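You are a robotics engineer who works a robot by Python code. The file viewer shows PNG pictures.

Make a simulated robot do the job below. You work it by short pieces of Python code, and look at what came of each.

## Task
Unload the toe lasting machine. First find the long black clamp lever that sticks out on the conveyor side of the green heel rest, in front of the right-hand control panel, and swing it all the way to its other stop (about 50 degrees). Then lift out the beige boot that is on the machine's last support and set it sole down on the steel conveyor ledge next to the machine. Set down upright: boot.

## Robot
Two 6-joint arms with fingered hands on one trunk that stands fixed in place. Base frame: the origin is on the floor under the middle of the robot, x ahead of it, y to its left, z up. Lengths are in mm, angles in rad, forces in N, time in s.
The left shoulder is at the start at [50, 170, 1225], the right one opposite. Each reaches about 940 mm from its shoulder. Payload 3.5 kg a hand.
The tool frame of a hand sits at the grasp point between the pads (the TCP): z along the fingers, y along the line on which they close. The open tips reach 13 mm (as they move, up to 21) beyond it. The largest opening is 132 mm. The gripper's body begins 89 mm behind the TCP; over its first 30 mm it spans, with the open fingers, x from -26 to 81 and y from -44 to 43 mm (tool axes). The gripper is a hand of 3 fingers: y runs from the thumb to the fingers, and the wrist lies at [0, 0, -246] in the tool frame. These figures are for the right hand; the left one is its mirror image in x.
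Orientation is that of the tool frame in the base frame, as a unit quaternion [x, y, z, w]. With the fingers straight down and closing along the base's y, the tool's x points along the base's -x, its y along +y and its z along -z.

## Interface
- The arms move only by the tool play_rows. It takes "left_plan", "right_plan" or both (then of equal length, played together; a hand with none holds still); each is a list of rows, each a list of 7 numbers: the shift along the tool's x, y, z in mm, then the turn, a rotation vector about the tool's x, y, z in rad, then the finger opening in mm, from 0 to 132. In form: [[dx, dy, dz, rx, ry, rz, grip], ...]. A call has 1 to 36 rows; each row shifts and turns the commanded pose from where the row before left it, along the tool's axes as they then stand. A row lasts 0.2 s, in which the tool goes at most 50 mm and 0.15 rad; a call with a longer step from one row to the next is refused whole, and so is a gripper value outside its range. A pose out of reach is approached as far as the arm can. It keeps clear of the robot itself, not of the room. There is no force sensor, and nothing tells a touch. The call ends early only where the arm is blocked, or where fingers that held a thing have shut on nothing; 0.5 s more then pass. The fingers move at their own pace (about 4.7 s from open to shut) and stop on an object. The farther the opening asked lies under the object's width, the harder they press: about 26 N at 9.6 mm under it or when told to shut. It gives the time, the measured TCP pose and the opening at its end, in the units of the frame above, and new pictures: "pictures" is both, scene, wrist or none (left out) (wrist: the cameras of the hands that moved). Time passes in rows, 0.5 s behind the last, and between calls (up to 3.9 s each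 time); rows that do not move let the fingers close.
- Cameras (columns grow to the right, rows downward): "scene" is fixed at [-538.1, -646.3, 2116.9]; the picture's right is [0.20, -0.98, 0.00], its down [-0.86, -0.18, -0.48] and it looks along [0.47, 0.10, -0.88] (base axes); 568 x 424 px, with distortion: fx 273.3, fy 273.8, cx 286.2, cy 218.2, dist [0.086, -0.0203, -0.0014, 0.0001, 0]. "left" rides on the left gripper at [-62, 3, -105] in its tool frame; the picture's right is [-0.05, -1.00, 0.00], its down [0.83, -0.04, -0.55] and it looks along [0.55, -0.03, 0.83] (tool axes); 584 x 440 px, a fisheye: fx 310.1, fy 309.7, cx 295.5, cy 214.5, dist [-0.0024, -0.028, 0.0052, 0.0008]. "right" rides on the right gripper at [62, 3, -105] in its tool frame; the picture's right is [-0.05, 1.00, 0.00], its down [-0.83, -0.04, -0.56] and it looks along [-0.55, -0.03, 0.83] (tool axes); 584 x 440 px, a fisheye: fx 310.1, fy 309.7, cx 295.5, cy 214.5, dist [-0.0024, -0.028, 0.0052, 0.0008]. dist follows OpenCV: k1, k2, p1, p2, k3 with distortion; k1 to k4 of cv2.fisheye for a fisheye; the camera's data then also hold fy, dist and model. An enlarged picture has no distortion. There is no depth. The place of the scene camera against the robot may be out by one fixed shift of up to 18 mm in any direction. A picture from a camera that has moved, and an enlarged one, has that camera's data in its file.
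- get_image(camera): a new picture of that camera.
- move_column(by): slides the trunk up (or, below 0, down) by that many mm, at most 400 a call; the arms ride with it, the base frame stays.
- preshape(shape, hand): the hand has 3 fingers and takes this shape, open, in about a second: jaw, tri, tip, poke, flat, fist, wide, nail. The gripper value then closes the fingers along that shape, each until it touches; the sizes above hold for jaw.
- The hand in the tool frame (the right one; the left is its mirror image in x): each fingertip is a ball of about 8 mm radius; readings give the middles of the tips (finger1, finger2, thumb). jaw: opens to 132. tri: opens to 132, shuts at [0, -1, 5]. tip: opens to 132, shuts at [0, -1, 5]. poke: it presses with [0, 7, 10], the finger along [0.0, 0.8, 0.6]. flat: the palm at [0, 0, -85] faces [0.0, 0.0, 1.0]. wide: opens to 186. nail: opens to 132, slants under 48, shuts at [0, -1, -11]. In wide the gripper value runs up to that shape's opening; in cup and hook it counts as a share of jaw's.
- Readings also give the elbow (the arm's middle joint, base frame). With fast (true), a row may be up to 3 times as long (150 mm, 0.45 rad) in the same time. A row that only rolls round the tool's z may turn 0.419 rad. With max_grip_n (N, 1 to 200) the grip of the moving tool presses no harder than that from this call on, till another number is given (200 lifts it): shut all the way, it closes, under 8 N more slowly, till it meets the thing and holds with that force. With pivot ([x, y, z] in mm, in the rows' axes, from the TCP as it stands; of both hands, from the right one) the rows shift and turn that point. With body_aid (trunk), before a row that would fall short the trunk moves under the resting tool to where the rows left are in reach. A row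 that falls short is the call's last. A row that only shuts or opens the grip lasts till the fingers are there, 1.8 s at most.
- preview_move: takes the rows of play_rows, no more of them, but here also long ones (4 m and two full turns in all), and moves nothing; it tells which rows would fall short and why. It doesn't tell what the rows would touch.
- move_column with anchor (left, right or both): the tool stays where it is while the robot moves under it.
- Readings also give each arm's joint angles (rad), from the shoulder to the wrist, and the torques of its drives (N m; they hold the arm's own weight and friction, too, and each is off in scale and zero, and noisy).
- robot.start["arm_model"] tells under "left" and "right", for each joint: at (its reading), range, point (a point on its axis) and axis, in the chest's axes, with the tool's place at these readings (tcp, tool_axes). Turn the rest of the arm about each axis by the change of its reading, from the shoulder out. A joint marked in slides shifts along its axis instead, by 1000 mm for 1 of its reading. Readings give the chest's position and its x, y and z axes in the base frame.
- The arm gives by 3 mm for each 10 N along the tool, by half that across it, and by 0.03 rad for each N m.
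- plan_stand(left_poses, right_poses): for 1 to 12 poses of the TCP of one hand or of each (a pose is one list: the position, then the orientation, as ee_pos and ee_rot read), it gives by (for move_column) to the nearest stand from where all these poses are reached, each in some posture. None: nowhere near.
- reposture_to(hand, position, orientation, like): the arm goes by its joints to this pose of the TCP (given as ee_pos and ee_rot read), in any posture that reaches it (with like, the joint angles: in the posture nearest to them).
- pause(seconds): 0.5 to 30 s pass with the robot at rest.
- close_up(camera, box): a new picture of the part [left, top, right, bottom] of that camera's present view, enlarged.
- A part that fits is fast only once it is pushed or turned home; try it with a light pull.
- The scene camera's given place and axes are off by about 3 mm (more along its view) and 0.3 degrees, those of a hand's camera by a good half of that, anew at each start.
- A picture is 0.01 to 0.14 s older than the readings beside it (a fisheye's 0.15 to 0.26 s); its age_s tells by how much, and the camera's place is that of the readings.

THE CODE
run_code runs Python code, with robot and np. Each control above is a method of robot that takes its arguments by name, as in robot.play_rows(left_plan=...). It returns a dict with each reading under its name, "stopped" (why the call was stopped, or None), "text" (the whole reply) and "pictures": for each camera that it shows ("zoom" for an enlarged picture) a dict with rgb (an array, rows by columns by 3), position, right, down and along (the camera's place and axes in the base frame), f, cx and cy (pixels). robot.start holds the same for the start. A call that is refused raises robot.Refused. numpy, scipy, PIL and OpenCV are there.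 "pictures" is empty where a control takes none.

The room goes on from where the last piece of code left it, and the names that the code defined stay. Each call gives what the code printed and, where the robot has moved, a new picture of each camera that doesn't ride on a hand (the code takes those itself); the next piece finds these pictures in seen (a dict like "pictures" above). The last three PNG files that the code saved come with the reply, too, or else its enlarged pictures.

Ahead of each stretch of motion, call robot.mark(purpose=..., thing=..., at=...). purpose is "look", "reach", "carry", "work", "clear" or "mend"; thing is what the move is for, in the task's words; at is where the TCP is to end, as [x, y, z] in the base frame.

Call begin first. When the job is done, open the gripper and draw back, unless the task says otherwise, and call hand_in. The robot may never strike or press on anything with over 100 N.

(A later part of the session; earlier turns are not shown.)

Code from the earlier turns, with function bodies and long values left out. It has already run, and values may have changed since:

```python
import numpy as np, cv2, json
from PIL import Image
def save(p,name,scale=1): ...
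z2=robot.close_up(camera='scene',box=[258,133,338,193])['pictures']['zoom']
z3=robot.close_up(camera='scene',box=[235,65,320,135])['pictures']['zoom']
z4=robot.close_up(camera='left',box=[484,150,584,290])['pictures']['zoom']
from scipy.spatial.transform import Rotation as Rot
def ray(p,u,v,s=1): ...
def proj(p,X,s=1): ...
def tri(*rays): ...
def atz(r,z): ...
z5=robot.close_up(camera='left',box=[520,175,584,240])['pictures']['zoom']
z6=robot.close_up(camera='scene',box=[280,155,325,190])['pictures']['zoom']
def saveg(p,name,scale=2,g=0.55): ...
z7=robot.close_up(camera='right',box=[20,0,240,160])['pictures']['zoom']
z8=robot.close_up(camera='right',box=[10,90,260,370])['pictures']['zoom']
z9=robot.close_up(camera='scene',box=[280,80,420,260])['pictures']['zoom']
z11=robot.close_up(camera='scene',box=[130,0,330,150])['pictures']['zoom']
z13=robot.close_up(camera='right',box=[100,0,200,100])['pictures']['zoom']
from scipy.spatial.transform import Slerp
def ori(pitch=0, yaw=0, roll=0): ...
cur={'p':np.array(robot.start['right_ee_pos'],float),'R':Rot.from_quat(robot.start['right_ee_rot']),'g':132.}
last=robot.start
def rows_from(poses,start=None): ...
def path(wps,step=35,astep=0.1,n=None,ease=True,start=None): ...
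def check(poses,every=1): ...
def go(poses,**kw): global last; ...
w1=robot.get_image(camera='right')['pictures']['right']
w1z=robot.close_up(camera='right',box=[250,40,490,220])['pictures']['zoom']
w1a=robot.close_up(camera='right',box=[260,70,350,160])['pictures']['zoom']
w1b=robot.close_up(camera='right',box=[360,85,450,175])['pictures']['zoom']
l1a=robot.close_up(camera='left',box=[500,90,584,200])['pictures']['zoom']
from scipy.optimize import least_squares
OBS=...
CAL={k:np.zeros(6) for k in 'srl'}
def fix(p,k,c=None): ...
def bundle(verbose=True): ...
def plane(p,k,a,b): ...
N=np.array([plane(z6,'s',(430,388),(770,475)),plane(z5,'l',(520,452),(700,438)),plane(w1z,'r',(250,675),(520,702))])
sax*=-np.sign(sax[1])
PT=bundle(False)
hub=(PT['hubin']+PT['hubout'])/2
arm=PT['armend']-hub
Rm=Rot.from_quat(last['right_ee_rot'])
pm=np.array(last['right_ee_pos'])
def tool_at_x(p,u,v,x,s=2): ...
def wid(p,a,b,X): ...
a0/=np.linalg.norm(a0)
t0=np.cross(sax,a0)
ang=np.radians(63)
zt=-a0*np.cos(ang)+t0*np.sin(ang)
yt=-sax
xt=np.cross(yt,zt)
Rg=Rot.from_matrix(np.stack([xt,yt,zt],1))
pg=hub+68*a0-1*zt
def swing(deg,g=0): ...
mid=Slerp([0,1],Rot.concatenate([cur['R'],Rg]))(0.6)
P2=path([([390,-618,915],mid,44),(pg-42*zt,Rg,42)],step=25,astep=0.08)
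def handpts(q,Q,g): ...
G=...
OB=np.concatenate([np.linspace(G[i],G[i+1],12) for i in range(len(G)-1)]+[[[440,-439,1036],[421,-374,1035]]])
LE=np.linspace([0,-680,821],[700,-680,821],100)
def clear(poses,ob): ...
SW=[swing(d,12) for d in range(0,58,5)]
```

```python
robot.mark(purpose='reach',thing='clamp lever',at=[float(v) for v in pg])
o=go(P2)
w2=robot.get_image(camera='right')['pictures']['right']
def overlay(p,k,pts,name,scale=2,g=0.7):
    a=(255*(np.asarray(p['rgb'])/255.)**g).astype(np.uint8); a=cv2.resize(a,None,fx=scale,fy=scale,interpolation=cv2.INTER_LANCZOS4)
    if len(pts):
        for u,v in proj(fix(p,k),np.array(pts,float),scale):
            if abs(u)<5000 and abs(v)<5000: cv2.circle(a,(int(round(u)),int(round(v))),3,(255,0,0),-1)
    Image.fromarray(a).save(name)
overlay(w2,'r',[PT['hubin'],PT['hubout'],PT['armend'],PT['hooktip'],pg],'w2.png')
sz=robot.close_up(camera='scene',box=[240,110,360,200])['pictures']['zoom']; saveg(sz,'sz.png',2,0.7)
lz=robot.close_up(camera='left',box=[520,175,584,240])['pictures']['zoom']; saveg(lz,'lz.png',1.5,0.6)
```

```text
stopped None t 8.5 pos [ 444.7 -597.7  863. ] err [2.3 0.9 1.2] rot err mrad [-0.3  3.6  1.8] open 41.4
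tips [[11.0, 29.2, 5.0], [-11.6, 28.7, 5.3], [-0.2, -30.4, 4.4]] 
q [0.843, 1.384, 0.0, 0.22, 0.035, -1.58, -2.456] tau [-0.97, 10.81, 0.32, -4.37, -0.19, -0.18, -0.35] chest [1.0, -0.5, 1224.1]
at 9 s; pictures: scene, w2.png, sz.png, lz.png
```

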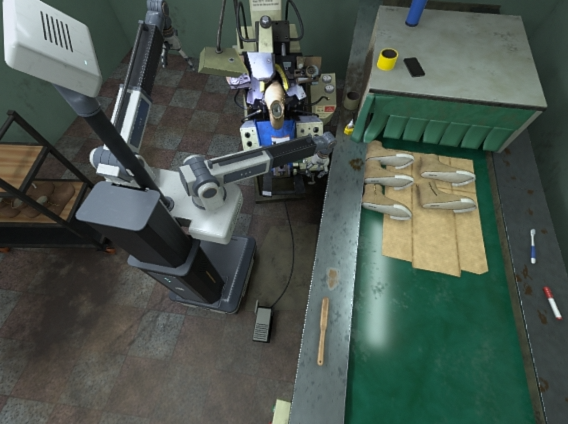

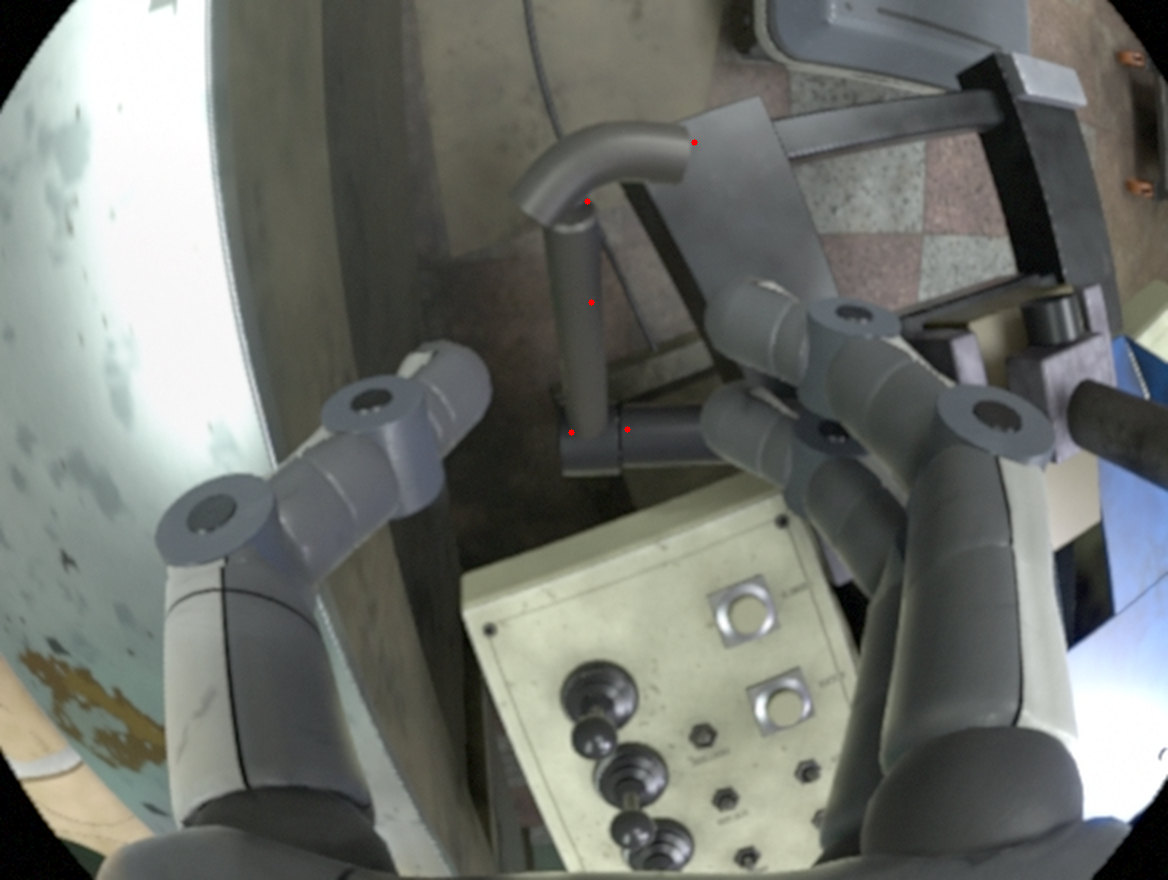

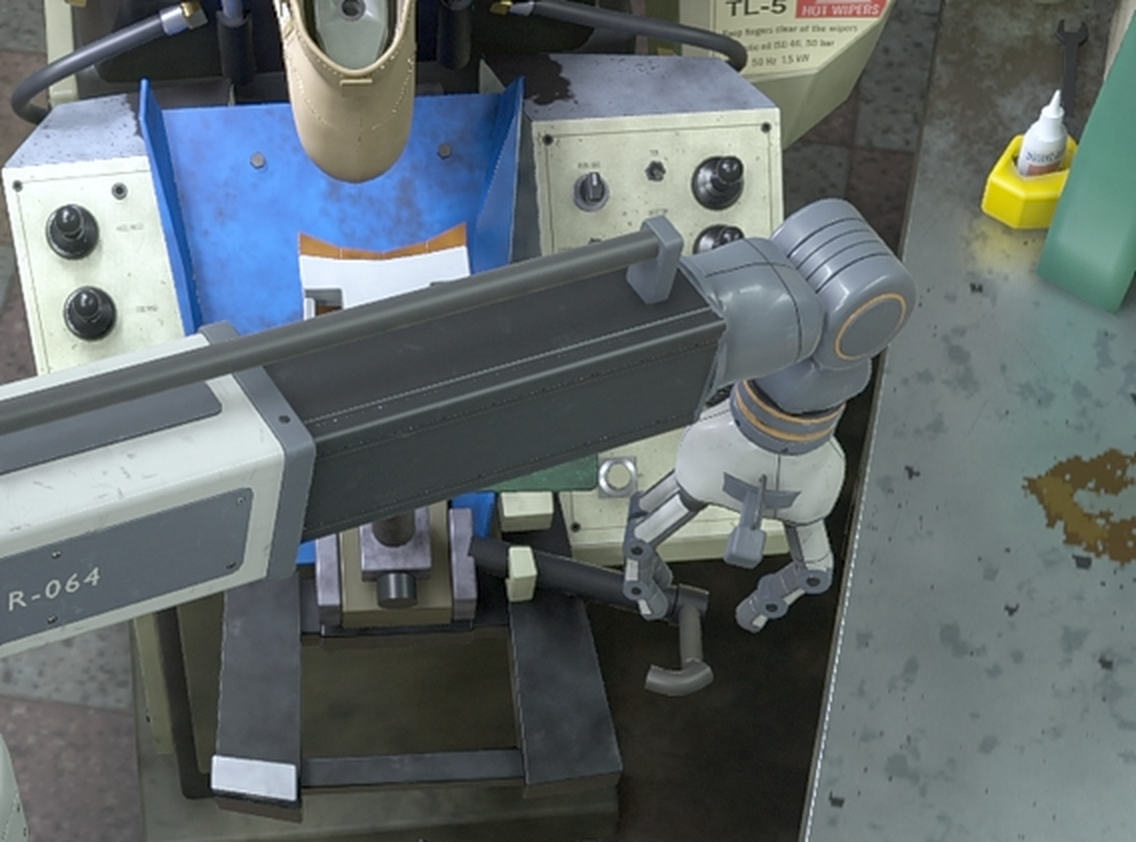

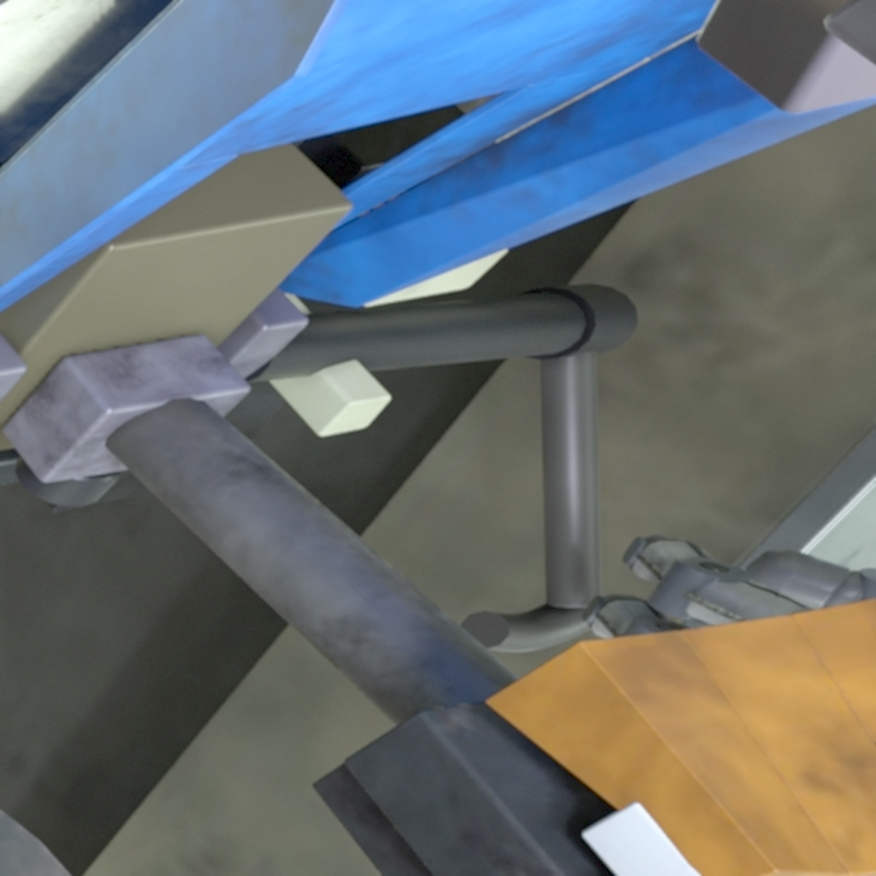

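```python
OBS['hooktip'].append(('r',w2,687,152)); OBS['armend'].append(('r',w2,568,211)); OBS['hubin'].append(('r',w2,618,435)); OBS['hubout'].append(('r',w2,562,437))
OBS['panelscrewR'].append(('r',w2,489,630)); OBS['panelscrewL'].append(('r',w2,782,521)); OBS['button'].append(('r',w2,746,615)); OBS['spotb'].append(('r',w2,66,559))
PT=bundle()
hub=(PT['hubin']+PT['hubout'])/2; arm=PT['armend']-hub; print(hub,arm,arm@sax)
# forearm box section from its edges in the scene picture
Rm=Rot.from_quat(last['right_ee_rot']); pm=np.array(last['right_ee_pos']); sh=np.array([49.7,-170.5,1225]); w=pm+Rm.apply([0,0,-246]); ax=(w-sh)/np.linalg.norm(w-sh)
e1=np.cross([0,0,1],ax); e1/=np.linalg.norm(e1); e2=np.cross(ax,e1)
for nm,uv in {'near bottom':(500,478),'near top':(500,385),'cover bottom':(150,612),'cover top':(150,465)}.items():
    o_,d_=ray(fix(sz,'s'),*uv,2); o2=np.array([(o_-sh)@e1,(o_-sh)@e2]); d2=np.array([d_@e1,d_@e2])
    print(nm,[(s,round(o2[1]+d2[1]*(s-o2[0])/d2[0])) for s in (-30,-35,-40,-45,-50)])
for nm,uv in {'L left':(436,460),'L right top':(530,460),'L right bot':(570,460)}.items():
    sh0=np.array([50,-170,1225.4]); w0=np.array([562.6,-170.6,1464.7]); ax0=(w0-sh0)/np.linalg.norm(w0-sh0); f1=np.array([0,1.,0]); f2=np.cross(ax0,f1)
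    o_,d_=ray(fix(z11,'s'),*uv,2); o2=np.array([(o_-sh0)@f1,(o_-sh0)@f2]); d2=np.array([d_@f1,d_@f2])
    print(nm,[(s,round(o2[1]+d2[1]*(s-o2[0])/d2[0])) for s in (40,30,-30,-35,-40,-45,-50)])
```

```text
s [-9.6 -5.1 14.1  2.8  2.5 -0.4]
r [ 0.1 -0.9  4.8  2.7 -4.5 -5.9]
l [ 0.5  0.1  1.   0.5 -2.9 -1.5]
screwL [ 422.2 -377.1 1032.6] [0.6, 0.3, 0.1]
screwR [ 440.8 -441.8 1033.7] [0.4, 0.4, 0.6]
screwM [ 456.  -403.8 1040.7] [0.1, 0.1]
greenFR [ 397.5 -531.5  999.2] [0.2, 0.1]
spota [ 476.1 -842.6  823.5] [0.7, 2.3, 1.0]
spotb [ 505.1 -780.4  822.4] [1.1, 2.7, 6.3, 1.3]
bluebolt [ 665.1 -273.2  935.2] [0.9, 0.7, 0.5]
panelscrewL [ 549.1 -504.   777.2] [0.2, 1.0, 0.6]
panelscrewR [ 584.1 -631.3  782.3] [0.1, 0.8, 0.5]
button [ 574.3 -526.7  803.5] [0.6, 1.4, 0.6, 1.1]
brkL_back_out [ 486.7 -346.9  823.2] [0.6, 0.5, 0.3, 0.7]
brkL_front_out [ 434.2 -361.   802.6] [0.8, 0.1, 1.2, 0.3]
brkR_back_in [ 509.4 -428.6  822.6] [0.1, 0.2, 0.2]
brkR_front_in [ 456.9 -442.6  802.3] [0.3, 0.3]
post_front_in [ 467.8 -477.4  820.2] [0.3, 0.2, 0.6]
post_front_out [ 471.6 -490.9  820.8] [0.1, 0.1, 0.1]
hooktip [ 399.6 -572.3  834.9] [1.0, 0.4, 0.8, 0.3]
armend [ 412.7 -597.5  834.9] [0.7, 1.4, 1.3, 1.3]
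hubin [ 496.9 -576.8  782.7] [0.3, 0.9, 1.2, 0.7]
hubout [ 497.5 -596.1  779.5] [0.3, 0.6, 1.0, 0.6]
armbase [ 491.2 -587.1  784.5] [0.2, 0.1]
hole [ 580.4 -358.3 1138.2] [0.2, 0.2]
tab [ 514.1 -375.6 1148.4] [0.5, 0.2]
[ 497.2 -586.4  781.1] [-84.5 -11.   53.8] -0.6808832191703904
near bottom [(-30, -35), (-35, -29), (-40, -23), (-45, -16), (-50, -10)]
near top [(-30, 30), (-35, 36), (-40, 42), (-45, 48), (-50, 54)]
cover bottom [(-30, -53), (-35, -47), (-40, -40), (-45, -34), (-50, -28)]
cover top [(-30, 44), (-35, 50), (-40, 56), (-45, 62), (-50, 67)]
L left [(40, 8), (30, 28), (-30, 151), (-35, 162), (-40, 172), (-45, 182), (-50, 192)]
L right top [(40, -149), (30, -125), (-30, 16), (-35, 28), (-40, 40), (-45, 52), (-50, 64)]
L right bot [(40, -230), (30, -205), (-30, -54), (-35, -41), (-40, -28), (-45, -16), (-50, -3)]
at 9 s; pictures: none, as the robot has not moved
```

```python
off=np.array(last['right_ee_pos'])-cur['p']
hub_m=hub.copy(); hub=hub_m-off
pg=hub+68*a0-0*zt
print(pg)
P3=path([(pg,Rg,30)],n=5)+[(pg,Rg,0)]
robot.mark(purpose='reach',thing='clamp lever',at=[float(v) for v in pg])
o=go(P3)
w3=robot.get_image(camera='right')['pictures']['right']
overlay(w3,'r',[PT['hubin'],PT['hubout'],PT['armend'],PT['hooktip'],pg+off],'w3.png')
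lz=robot.close_up(camera='left',box=[520,175,584,240])['pictures']['zoom']; saveg(lz,'lz.png',1.5,0.6)
```

```text
[ 437.9 -595.2  816.1]
stopped None t 12.1 pos [ 438.6 -595.3  817.5] err [ 0.7 -0.1  1.4] rot err mrad [1.7 1.6 1.5] open 7.5
tips [[12.8, 7.4, 4.1], [-11.8, 12.2, 4.6], [0.6, -12.3, 3.4]] 
q [0.845, 1.311, 0.0, 0.223, 0.035, -1.504, -2.461] tau [-3.39, 13.76, 0.37, -7.31, 0.12, -0.45, -0.26] chest [1.0, -0.7, 1224.0]
at 12 s; pictures: scene, w3.png, lz.png
```

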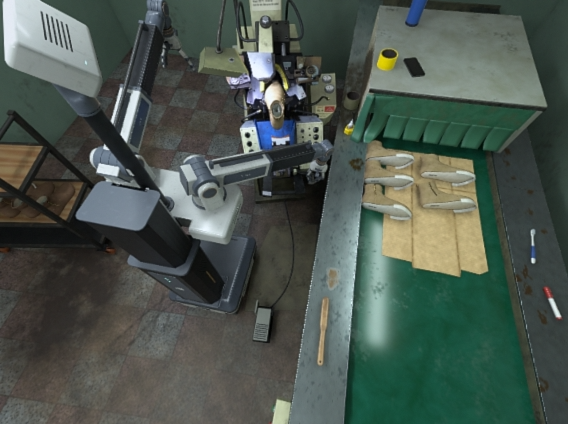

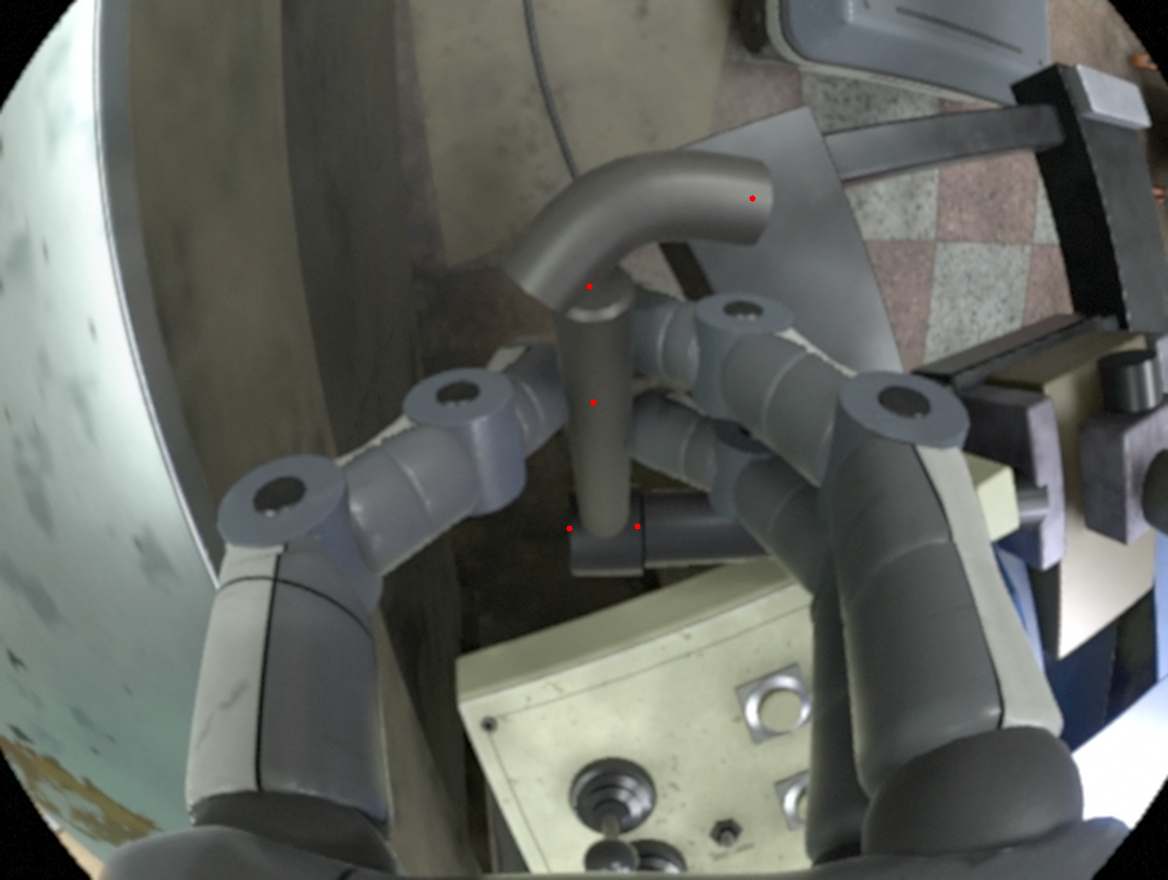

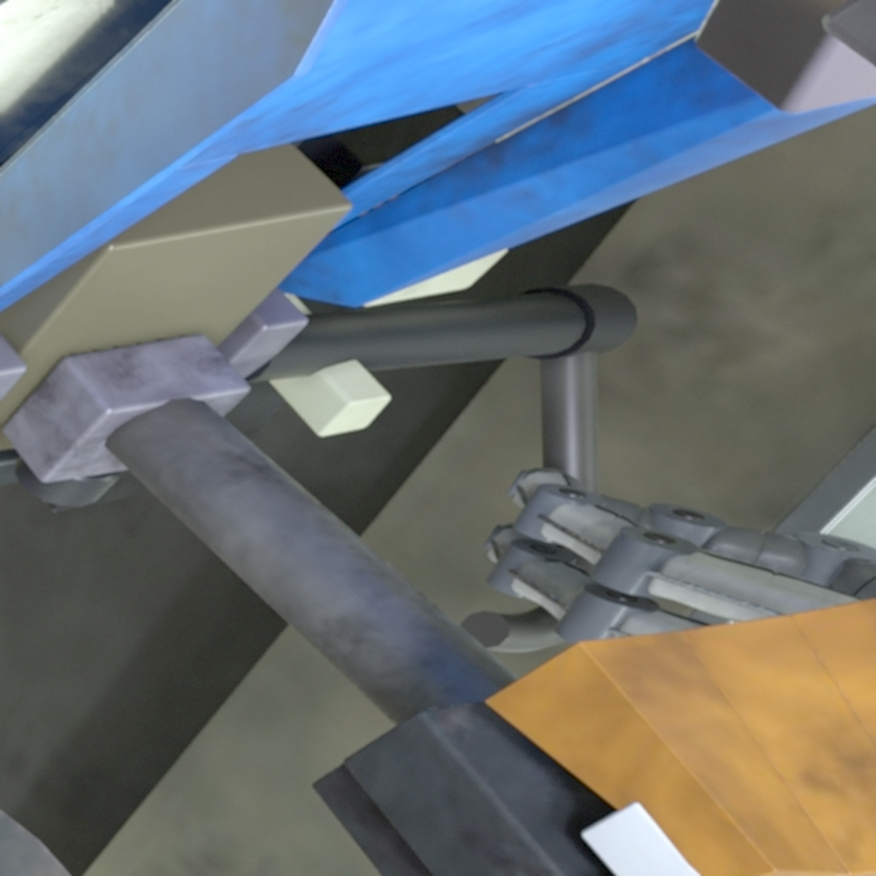

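```python
def swing(deg,g=0,k=0.78):
    Q=Rot.from_rotvec(sax*np.radians(deg)); return (hub+Q.apply(pg-hub),Rot.from_rotvec(sax*np.radians(deg*k))*Rg,g)
def lever_pts(deg):
    Q=Rot.from_rotvec(sax*np.radians(deg)); return [hub_m+Q.apply(PT[n]-hub_m) for n in ('armend','hooktip')]
def look_lever(degs):
    global w3,lz,sz
    pts=sum([lever_pts(d) for d in degs],[])
    w3=robot.get_image(camera='right')['pictures']['right']; overlay(w3,'r',[PT['hubin'],PT['hubout']]+pts,'w3.png')
    lz=robot.close_up(camera='left',box=[520,175,584,240])['pictures']['zoom']; overlay(lz,'l',pts,'lz.png',1.5,0.6)
    sz=robot.close_up(camera='scene',box=[280,155,325,190])['pictures']['zoom']; overlay(sz,'s',pts,'sz.png',2,0.55)
robot.mark(purpose='work',thing='clamp lever',at=[float(v) for v in swing(52)[0]])
o=go([swing(d) for d in (2,4.5,7)])
look_lever([0,7])
```

```text
stopped None t 13.2 pos [ 433.2 -594.7  806.9] err [-0.6 -0.7 -2. ] rot err mrad [ 0.1  2.7 -0.1] open 4.7
tips [[12.1, -0.8, 1.9], [-12.1, 9.6, 4.4], [-0.3, -5.9, 0.4]] 
q [0.88, 1.293, 0.0, 0.208, 0.101, -1.433, -2.501] tau [-4.05, 15.72, 0.37, -6.73, 0.95, 0.23, -0.24] chest [2.2, -2.1, 1224.8]
at 13 s; pictures: scene, w3.png, lz.png, sz.png
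```

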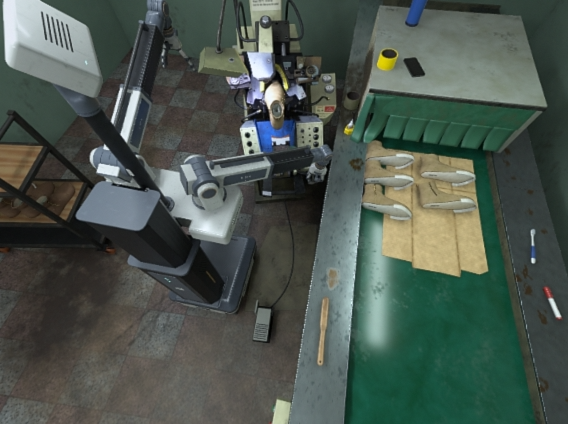

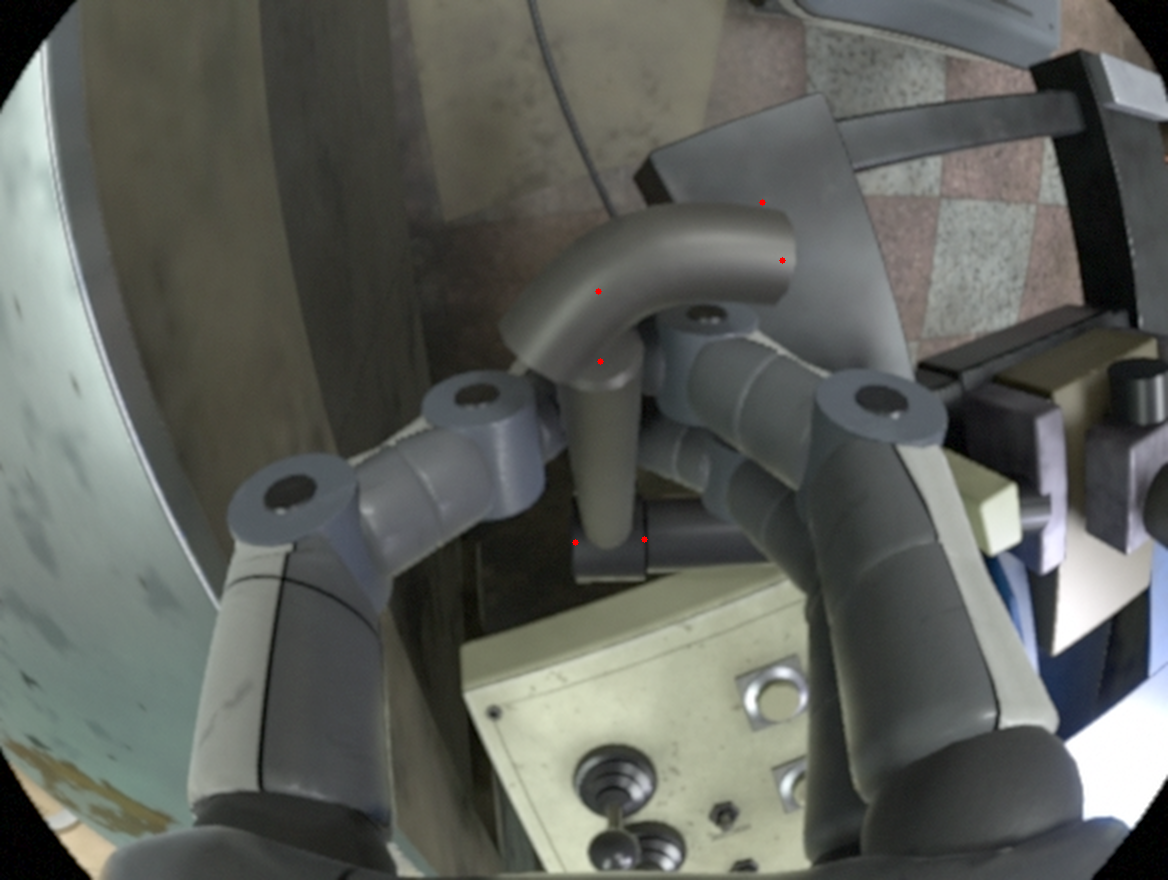

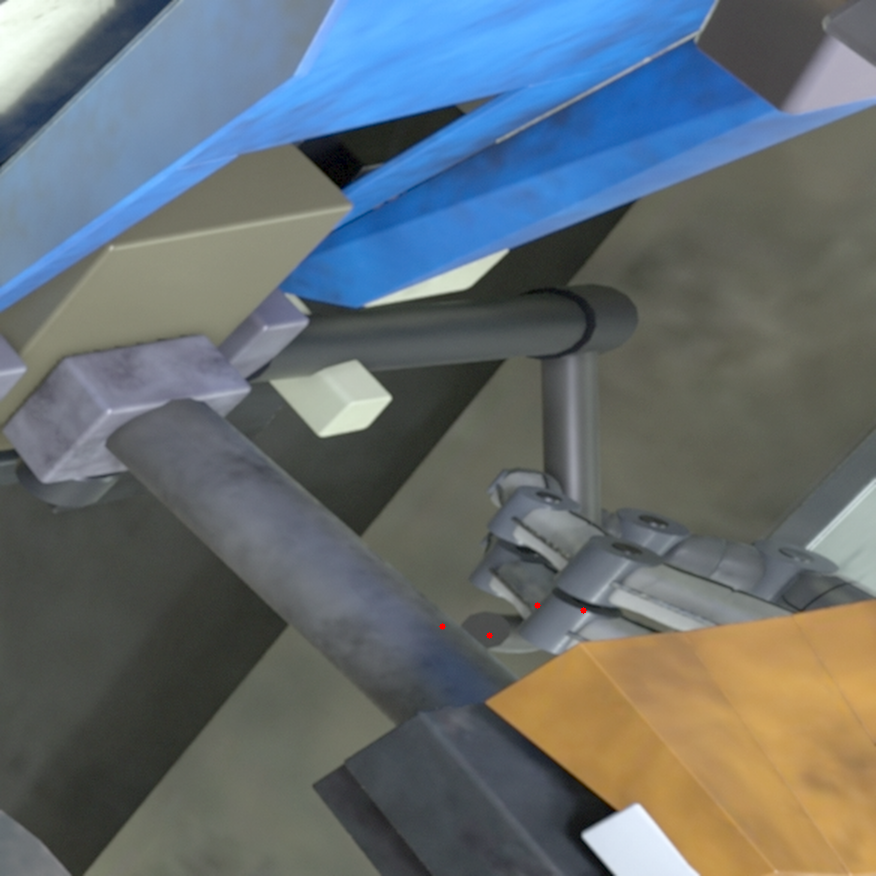

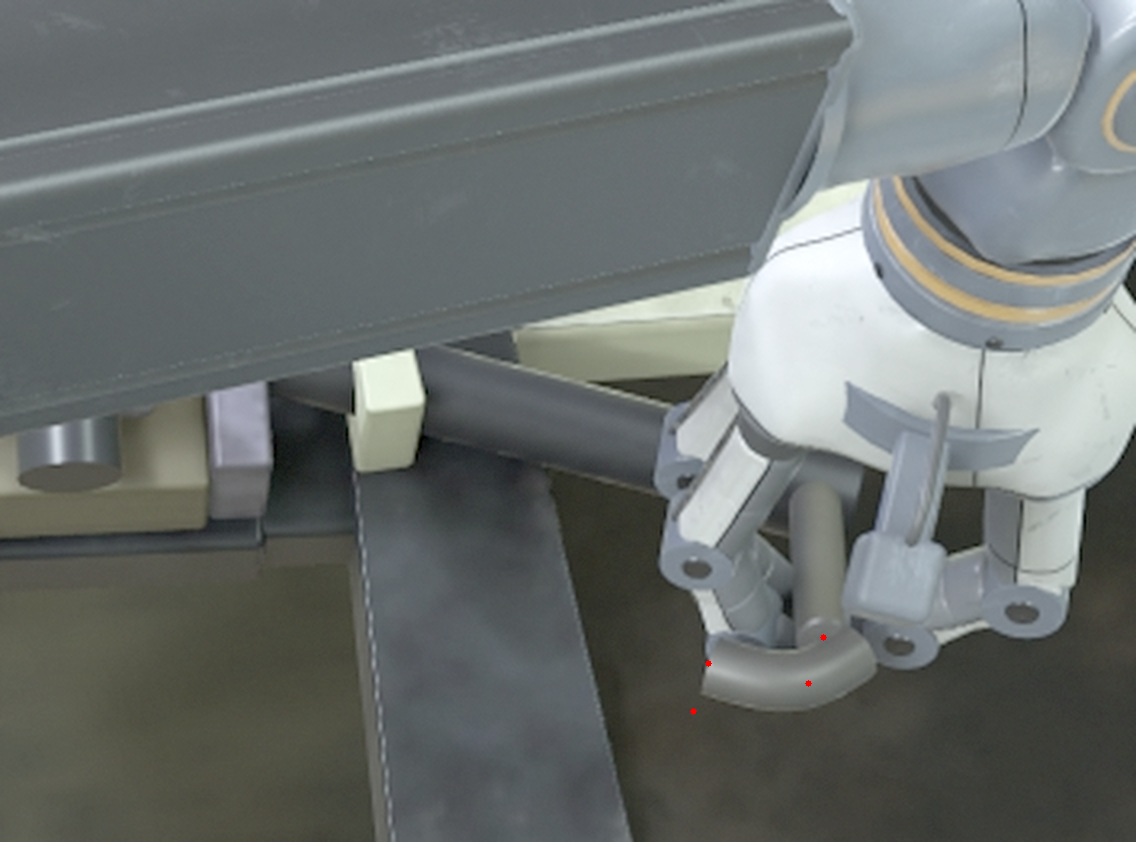

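```python
U=[swing(d) for d in (5,2,-1,-3.5,-5)]
print(clear(U,OB)); check(U,4)
robot.mark(purpose='work',thing='clamp lever',at=[float(v) for v in U[-1][0]])
o=go(U)
look_lever([0,-6,-12])
```

```text
[29, 28, 27, 25, 25]
[ 434.9 -594.4  811. ] wrist [ 443.5 -636.3 1053.3] r 634 pitch -16 yaw -50 wp 1.45 g 0
[ 441.3 -595.9  820.9] wrist [ 483.2 -636.3 1059.9] r 658 pitch -15 yaw -47 wp 1.56 g 0
stopped None t 14.7 pos [ 439.3 -595.3  820. ] err [-2.   0.6 -0.9] rot err mrad [3.7 1.6 7.6] open 2.0
tips [[11.7, -1.8, 1.3], [-11.4, 7.1, 4.4], [0.2, -6.2, 2.1]] 
q [0.824, 1.318, 0.0, 0.236, -0.012, -1.559, -2.442] tau [-4.51, 17.25, 0.33, -4.05, 0.69, 0.28, -0.2] chest [2.2, -2.1, 1224.9]
at 15 s; pictures: scene, w3.png, lz.png, sz.png
```

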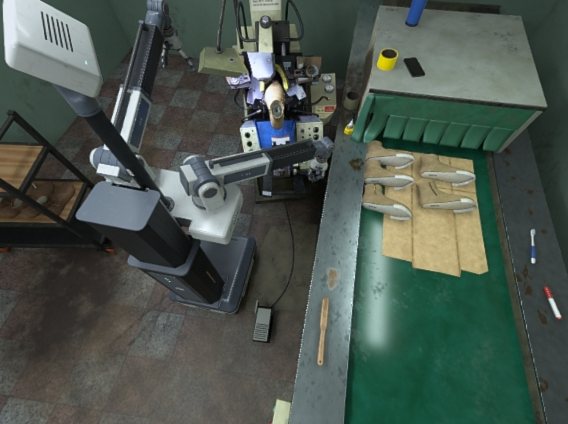

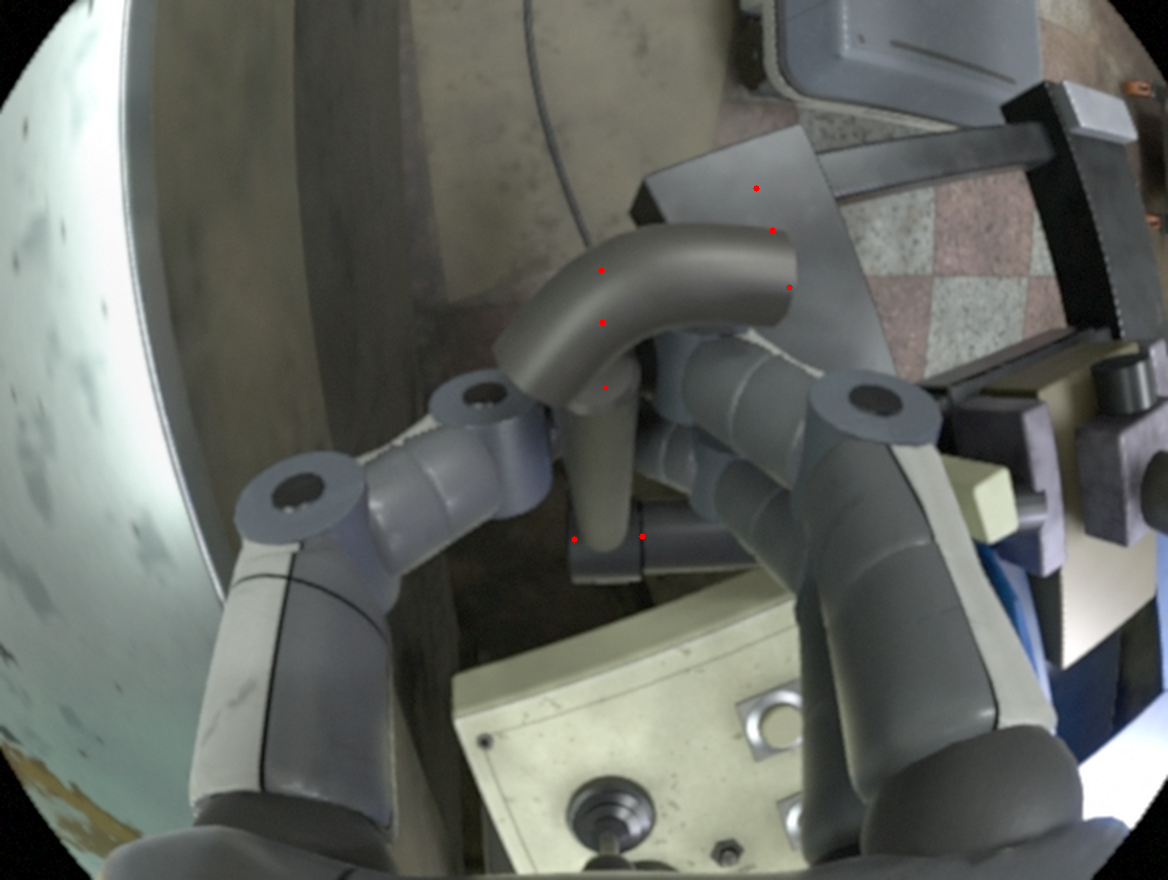

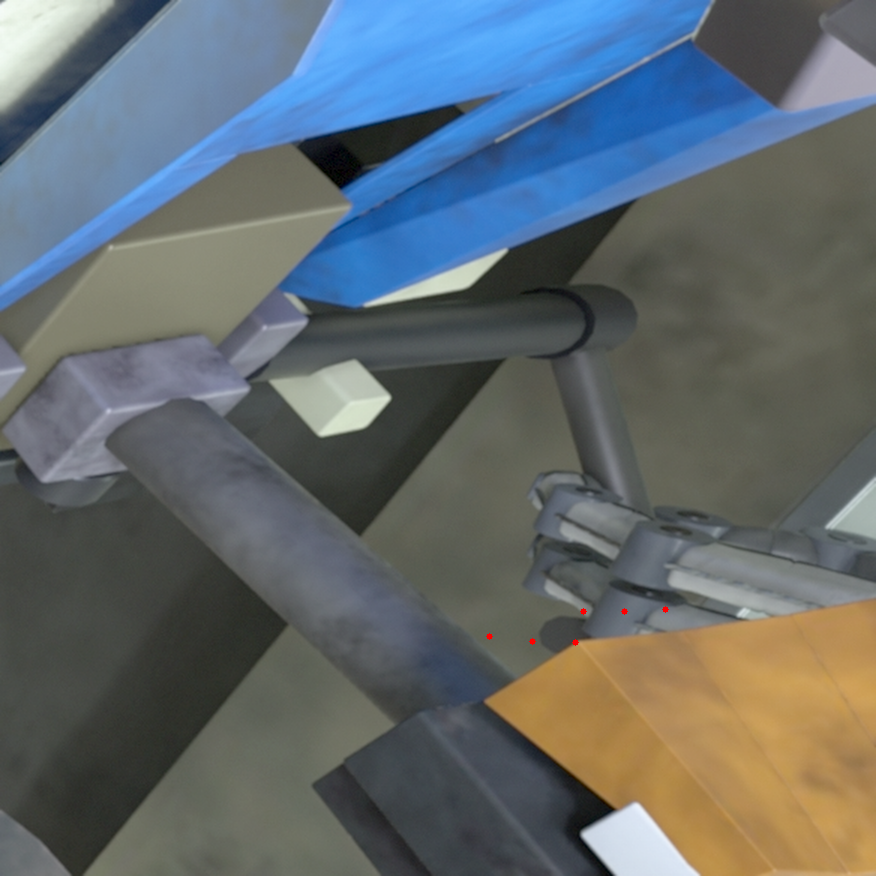

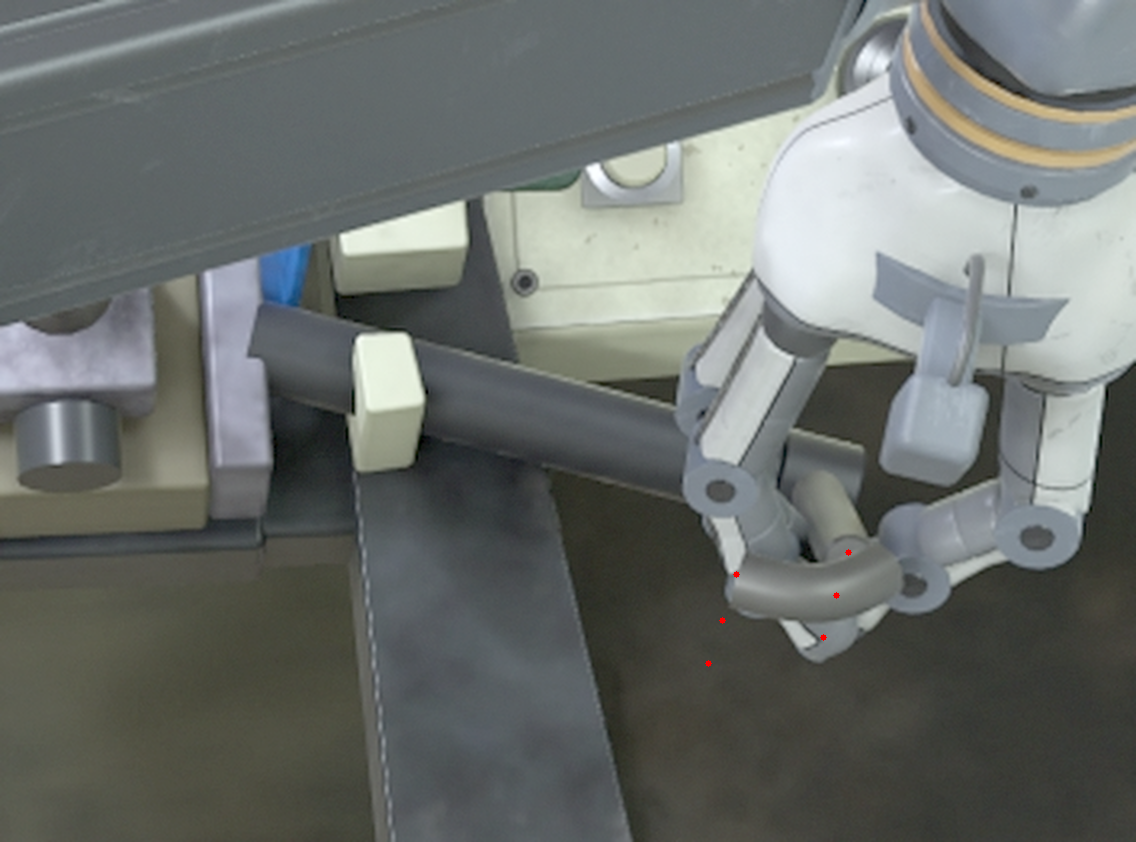

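```python
Rm=Rot.from_quat(last['right_ee_rot']); pm=np.array(last['right_ee_pos'])
wz=robot.close_up(camera='right',box=[180,90,500,330])['pictures']['zoom']; saveg(wz,'wz.png',2,0.6)
def T(X): return Rm.inv().apply(np.array(X)-pm)
print('hub',T(hub_m),'armend,tip',T(lever_pts(-11)))
print('f1 pip',T(tri(ray(fix(w3,'r'),874,399,2),ray(fix(sz,'s'),719,490,2))[0]),tool_at_x(w3,874,399,23))
print('th pip',T(tri(ray(fix(w3,'r'),298,491,2),ray(fix(sz,'s'),1037,538,2))[0]),tool_at_x(w3,298,491,12))
print('th dip',T(tri(ray(fix(w3,'r'),484,394,2),ray(fix(sz,'s'),912,584,2))[0]),tool_at_x(w3,484,394,11))
print('f1 dip',tool_at_x(w3,700,315,22))
print('f1 inner edge',[tool_at_x(w3,u,v,11) for u,v in [(655,400),(700,425),(790,475),(797,560),(800,700)]])
print('hook outer end',T(tri(ray(fix(w3,'r'),525,378,2),ray(fix(sz,'s'),890,555,2))[0]),'hook mid',T(tri(ray(fix(w3,'r'),630,295,2),ray(fix(sz,'s'),830,592,2))[0]))
```

```text
hub [-64.   -0.1  29.2] armend,tip [[ 19.6   1.4 -27.2]
 [ 31.8  26.6 -23.1]]
f1 pip [ 21.   35.3 -39. ] [ 23.   33.7 -41.2]
th pip [ 12.5 -40.  -41.7] [ 12.  -40.4 -41.2]
th dip [ 12.4 -17.1 -18.1] [ 11.  -18.  -15.9]
f1 dip [ 22.   16.4 -13.3]
f1 inner edge [array([ 11. ,   8.9, -19.9]), array([ 11. ,  14.7, -27.2]), array([ 11. ,  24.9, -39.7]), array([ 11. ,  21.9, -54.8]), array([ 11. ,  18.2, -72.5])]
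hook outer end [ 24.8  -7.3 -36.7] hook mid [ 31.1   4.7 -26.9]
at 15 s; pictures: wz.png
```

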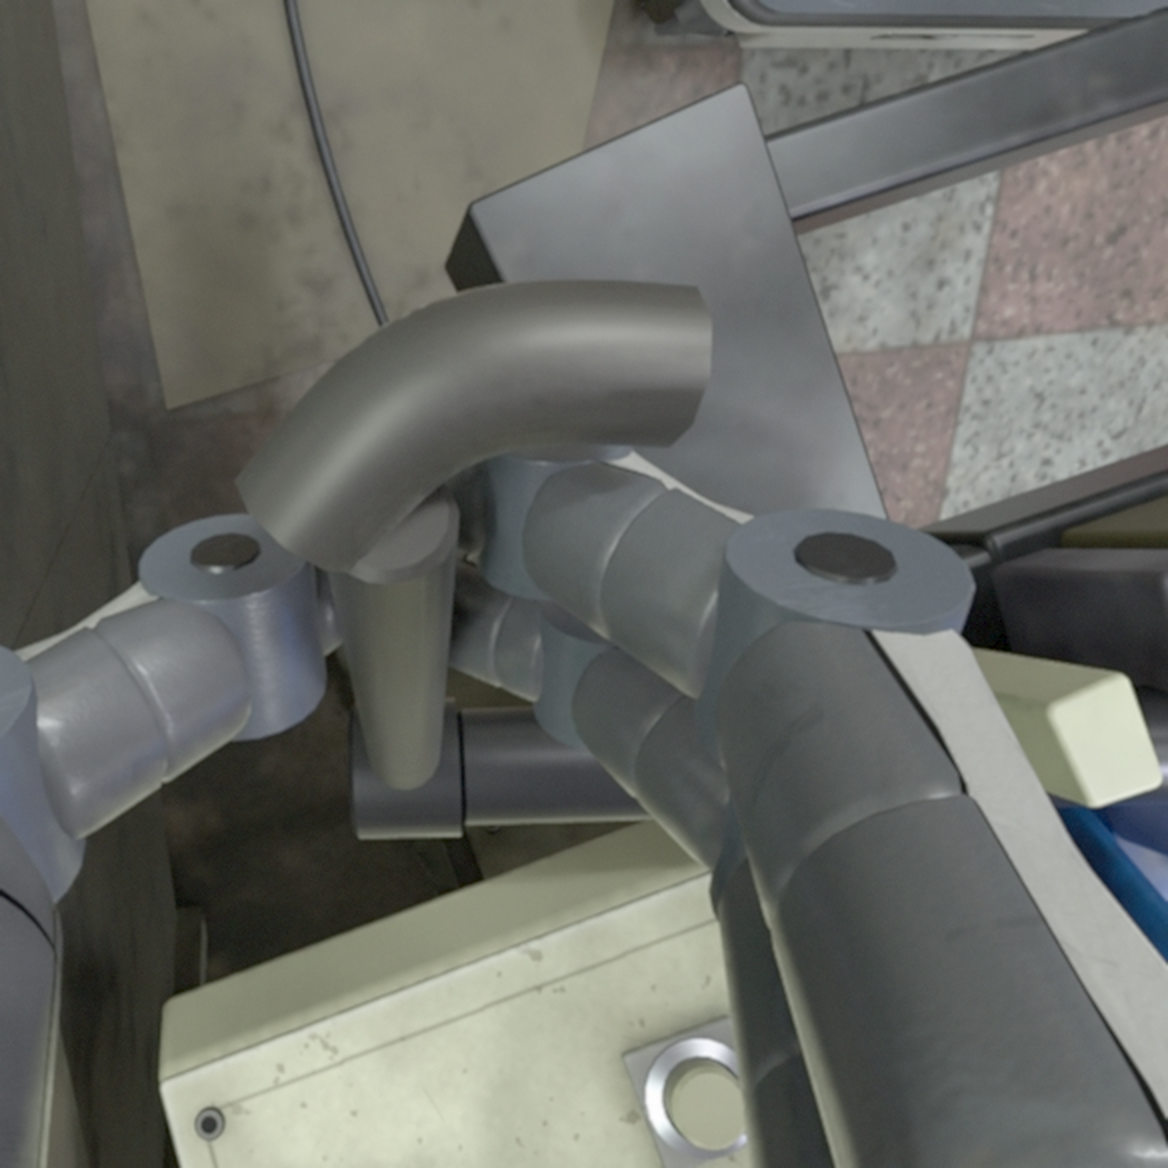

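```python
p5,R5=cur['p'].copy(),cur['R']
def rigid(deg,g=0):
    Q=Rot.from_rotvec(sax*np.radians(deg)); return (hub+Q.apply(p5-hub),Q*R5,g)
U=[rigid(d) for d in (-2,-4.7,-7.5,-9.5)]
H0=PT['hooktip']+11*sax-hub_m
hub_c=hub_m-np.array([0.7,0,1.0])
def Hpt(deg): return hub_c+Rot.from_rotvec(sax*np.radians(deg)).apply(H0)
def hp(deg,pitch,h,g):
    R=Rot.from_rotvec(sax*np.radians(pitch+6))*Rg
    return (Hpt(deg)-R.apply(h),R,g)
print('hook in tool',U[-1][1].inv().apply(Hpt(-20.5)-U[-1][0]))
st={'p':U[-1][0],'R':U[-1][1],'g':46}
V=path([hp(-20.5,-8,[20,8,-20],46),hp(-20.5,8,[-14,8,-16],46),hp(-20.5,20,[-40,10,-13],44)],n=9,start=st)
W=[hp(d,20+(d+20.5)/2,[-28,24,-12],8) for d in range(-20,-57,-4)]
check(U+V+W,2); print(clear(U+V+W,OB),clear(U+V+W,LE))
t=robot.preview_move(right_plan=rows_from(U+V+W))['text']; print(t)
if t.startswith('every row'):
    robot.mark(purpose='work',thing='clamp lever',at=[float(v) for v in U[-1][0]])
    o=go(U+[rigid(-9.5,46)])
    look_lever([-15,-20,-25])
```

```text
hook in tool [ 34.4  15.6 -21.1]
[ 442.8 -596.2  822.7] wrist [ 493.1 -636.1 1060.2] r 665 pitch -14 yaw -46 wp 1.58 g 0
[ 447.2 -596.9  827.4] wrist [ 520.4 -635.1 1059.2] r 683 pitch -14 yaw -45 wp 1.65 g 0
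[ 447.6 -595.   832.2] wrist [ 517.2 -633.5 1064.9] r 678 pitch -14 yaw -45 wp 1.65 g 46
[ 440.  -591.3  839.1] wrist [ 472.7 -632.2 1079.4] r 644 pitch -13 yaw -47 wp 1.56 g 46
[ 421.4 -592.3  842.9] wrist [ 408.  -634.8 1084.9] r 604 pitch -13 yaw -52 wp 1.44 g 46
[ 402.5 -593.4  841.6] wrist [ 346.2 -636.  1077.3] r 572 pitch -15 yaw -57 wp 1.34 g 45
[ 390.2 -594.1  835. ] wrist [ 305.8 -636.  1062.2] r 556 pitch -17 yaw -61 wp 1.28 g 44
[ 406.  -609.2  842.6] wrist [ 328.6 -651.3 1072.3] r 577 pitch -15 yaw -60 wp 1.31 g 8
[ 417.2 -610.6  852.8] wrist [ 356.3 -653.1 1087.3] r 589 pitch -14 yaw -58 wp 1.36 g 8
[ 429.7 -611.8  861.2] wrist [ 385.5 -654.4 1099.5] r 603 pitch -12 yaw -55 wp 1.41 g 8
[ 443.  -612.5  867.8] wrist [ 415.9 -655.2 1108.6] r 619 pitch -11 yaw -53 wp 1.46 g 8
[ 457.  -612.9  872.5] wrist [ 447.  -655.3 1114.6] r 637 pitch -10 yaw -51 wp 1.51 g 8
[23, 21, 19, 17, 23, 29, 39, 50, 49, 48, 52, 59, 66, 73, 68, 65, 62, 61, 61, 63, 64, 66, 69] [46, 47, 49, 49, 32, 36, 39, 40, 40, 40, 39, 37, 35, 40, 43, 46, 49, 52, 55, 58, 60, 62, 63]
every row is in reach
right fingertips at the last pose, as now bent (base frame): [[446.0, -614.0, 871.0], [470.0, -604.0, 871.0], [458.0, -618.0, 870.0]]
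stopped None t 17.5 pos [ 448.9 -596.1  829.8] err [-0.   1.   0.7] rot err mrad [ 1.9 -3.9  3.3] open 46.4
tips [[11.9, 29.9, 5.3], [-11.6, 31.2, 4.7], [0.7, -31.7, 4.3]] 
q [0.77, 1.33, 0.0, 0.267, -0.117, -1.681, -2.393] tau [-1.73, 11.72, 0.32, -6.38, -0.3, -0.39, -0.32] chest [1.8, -0.1, 1223.7]
at 18 s; pictures: scene, w3.png, lz.png, sz.png
```

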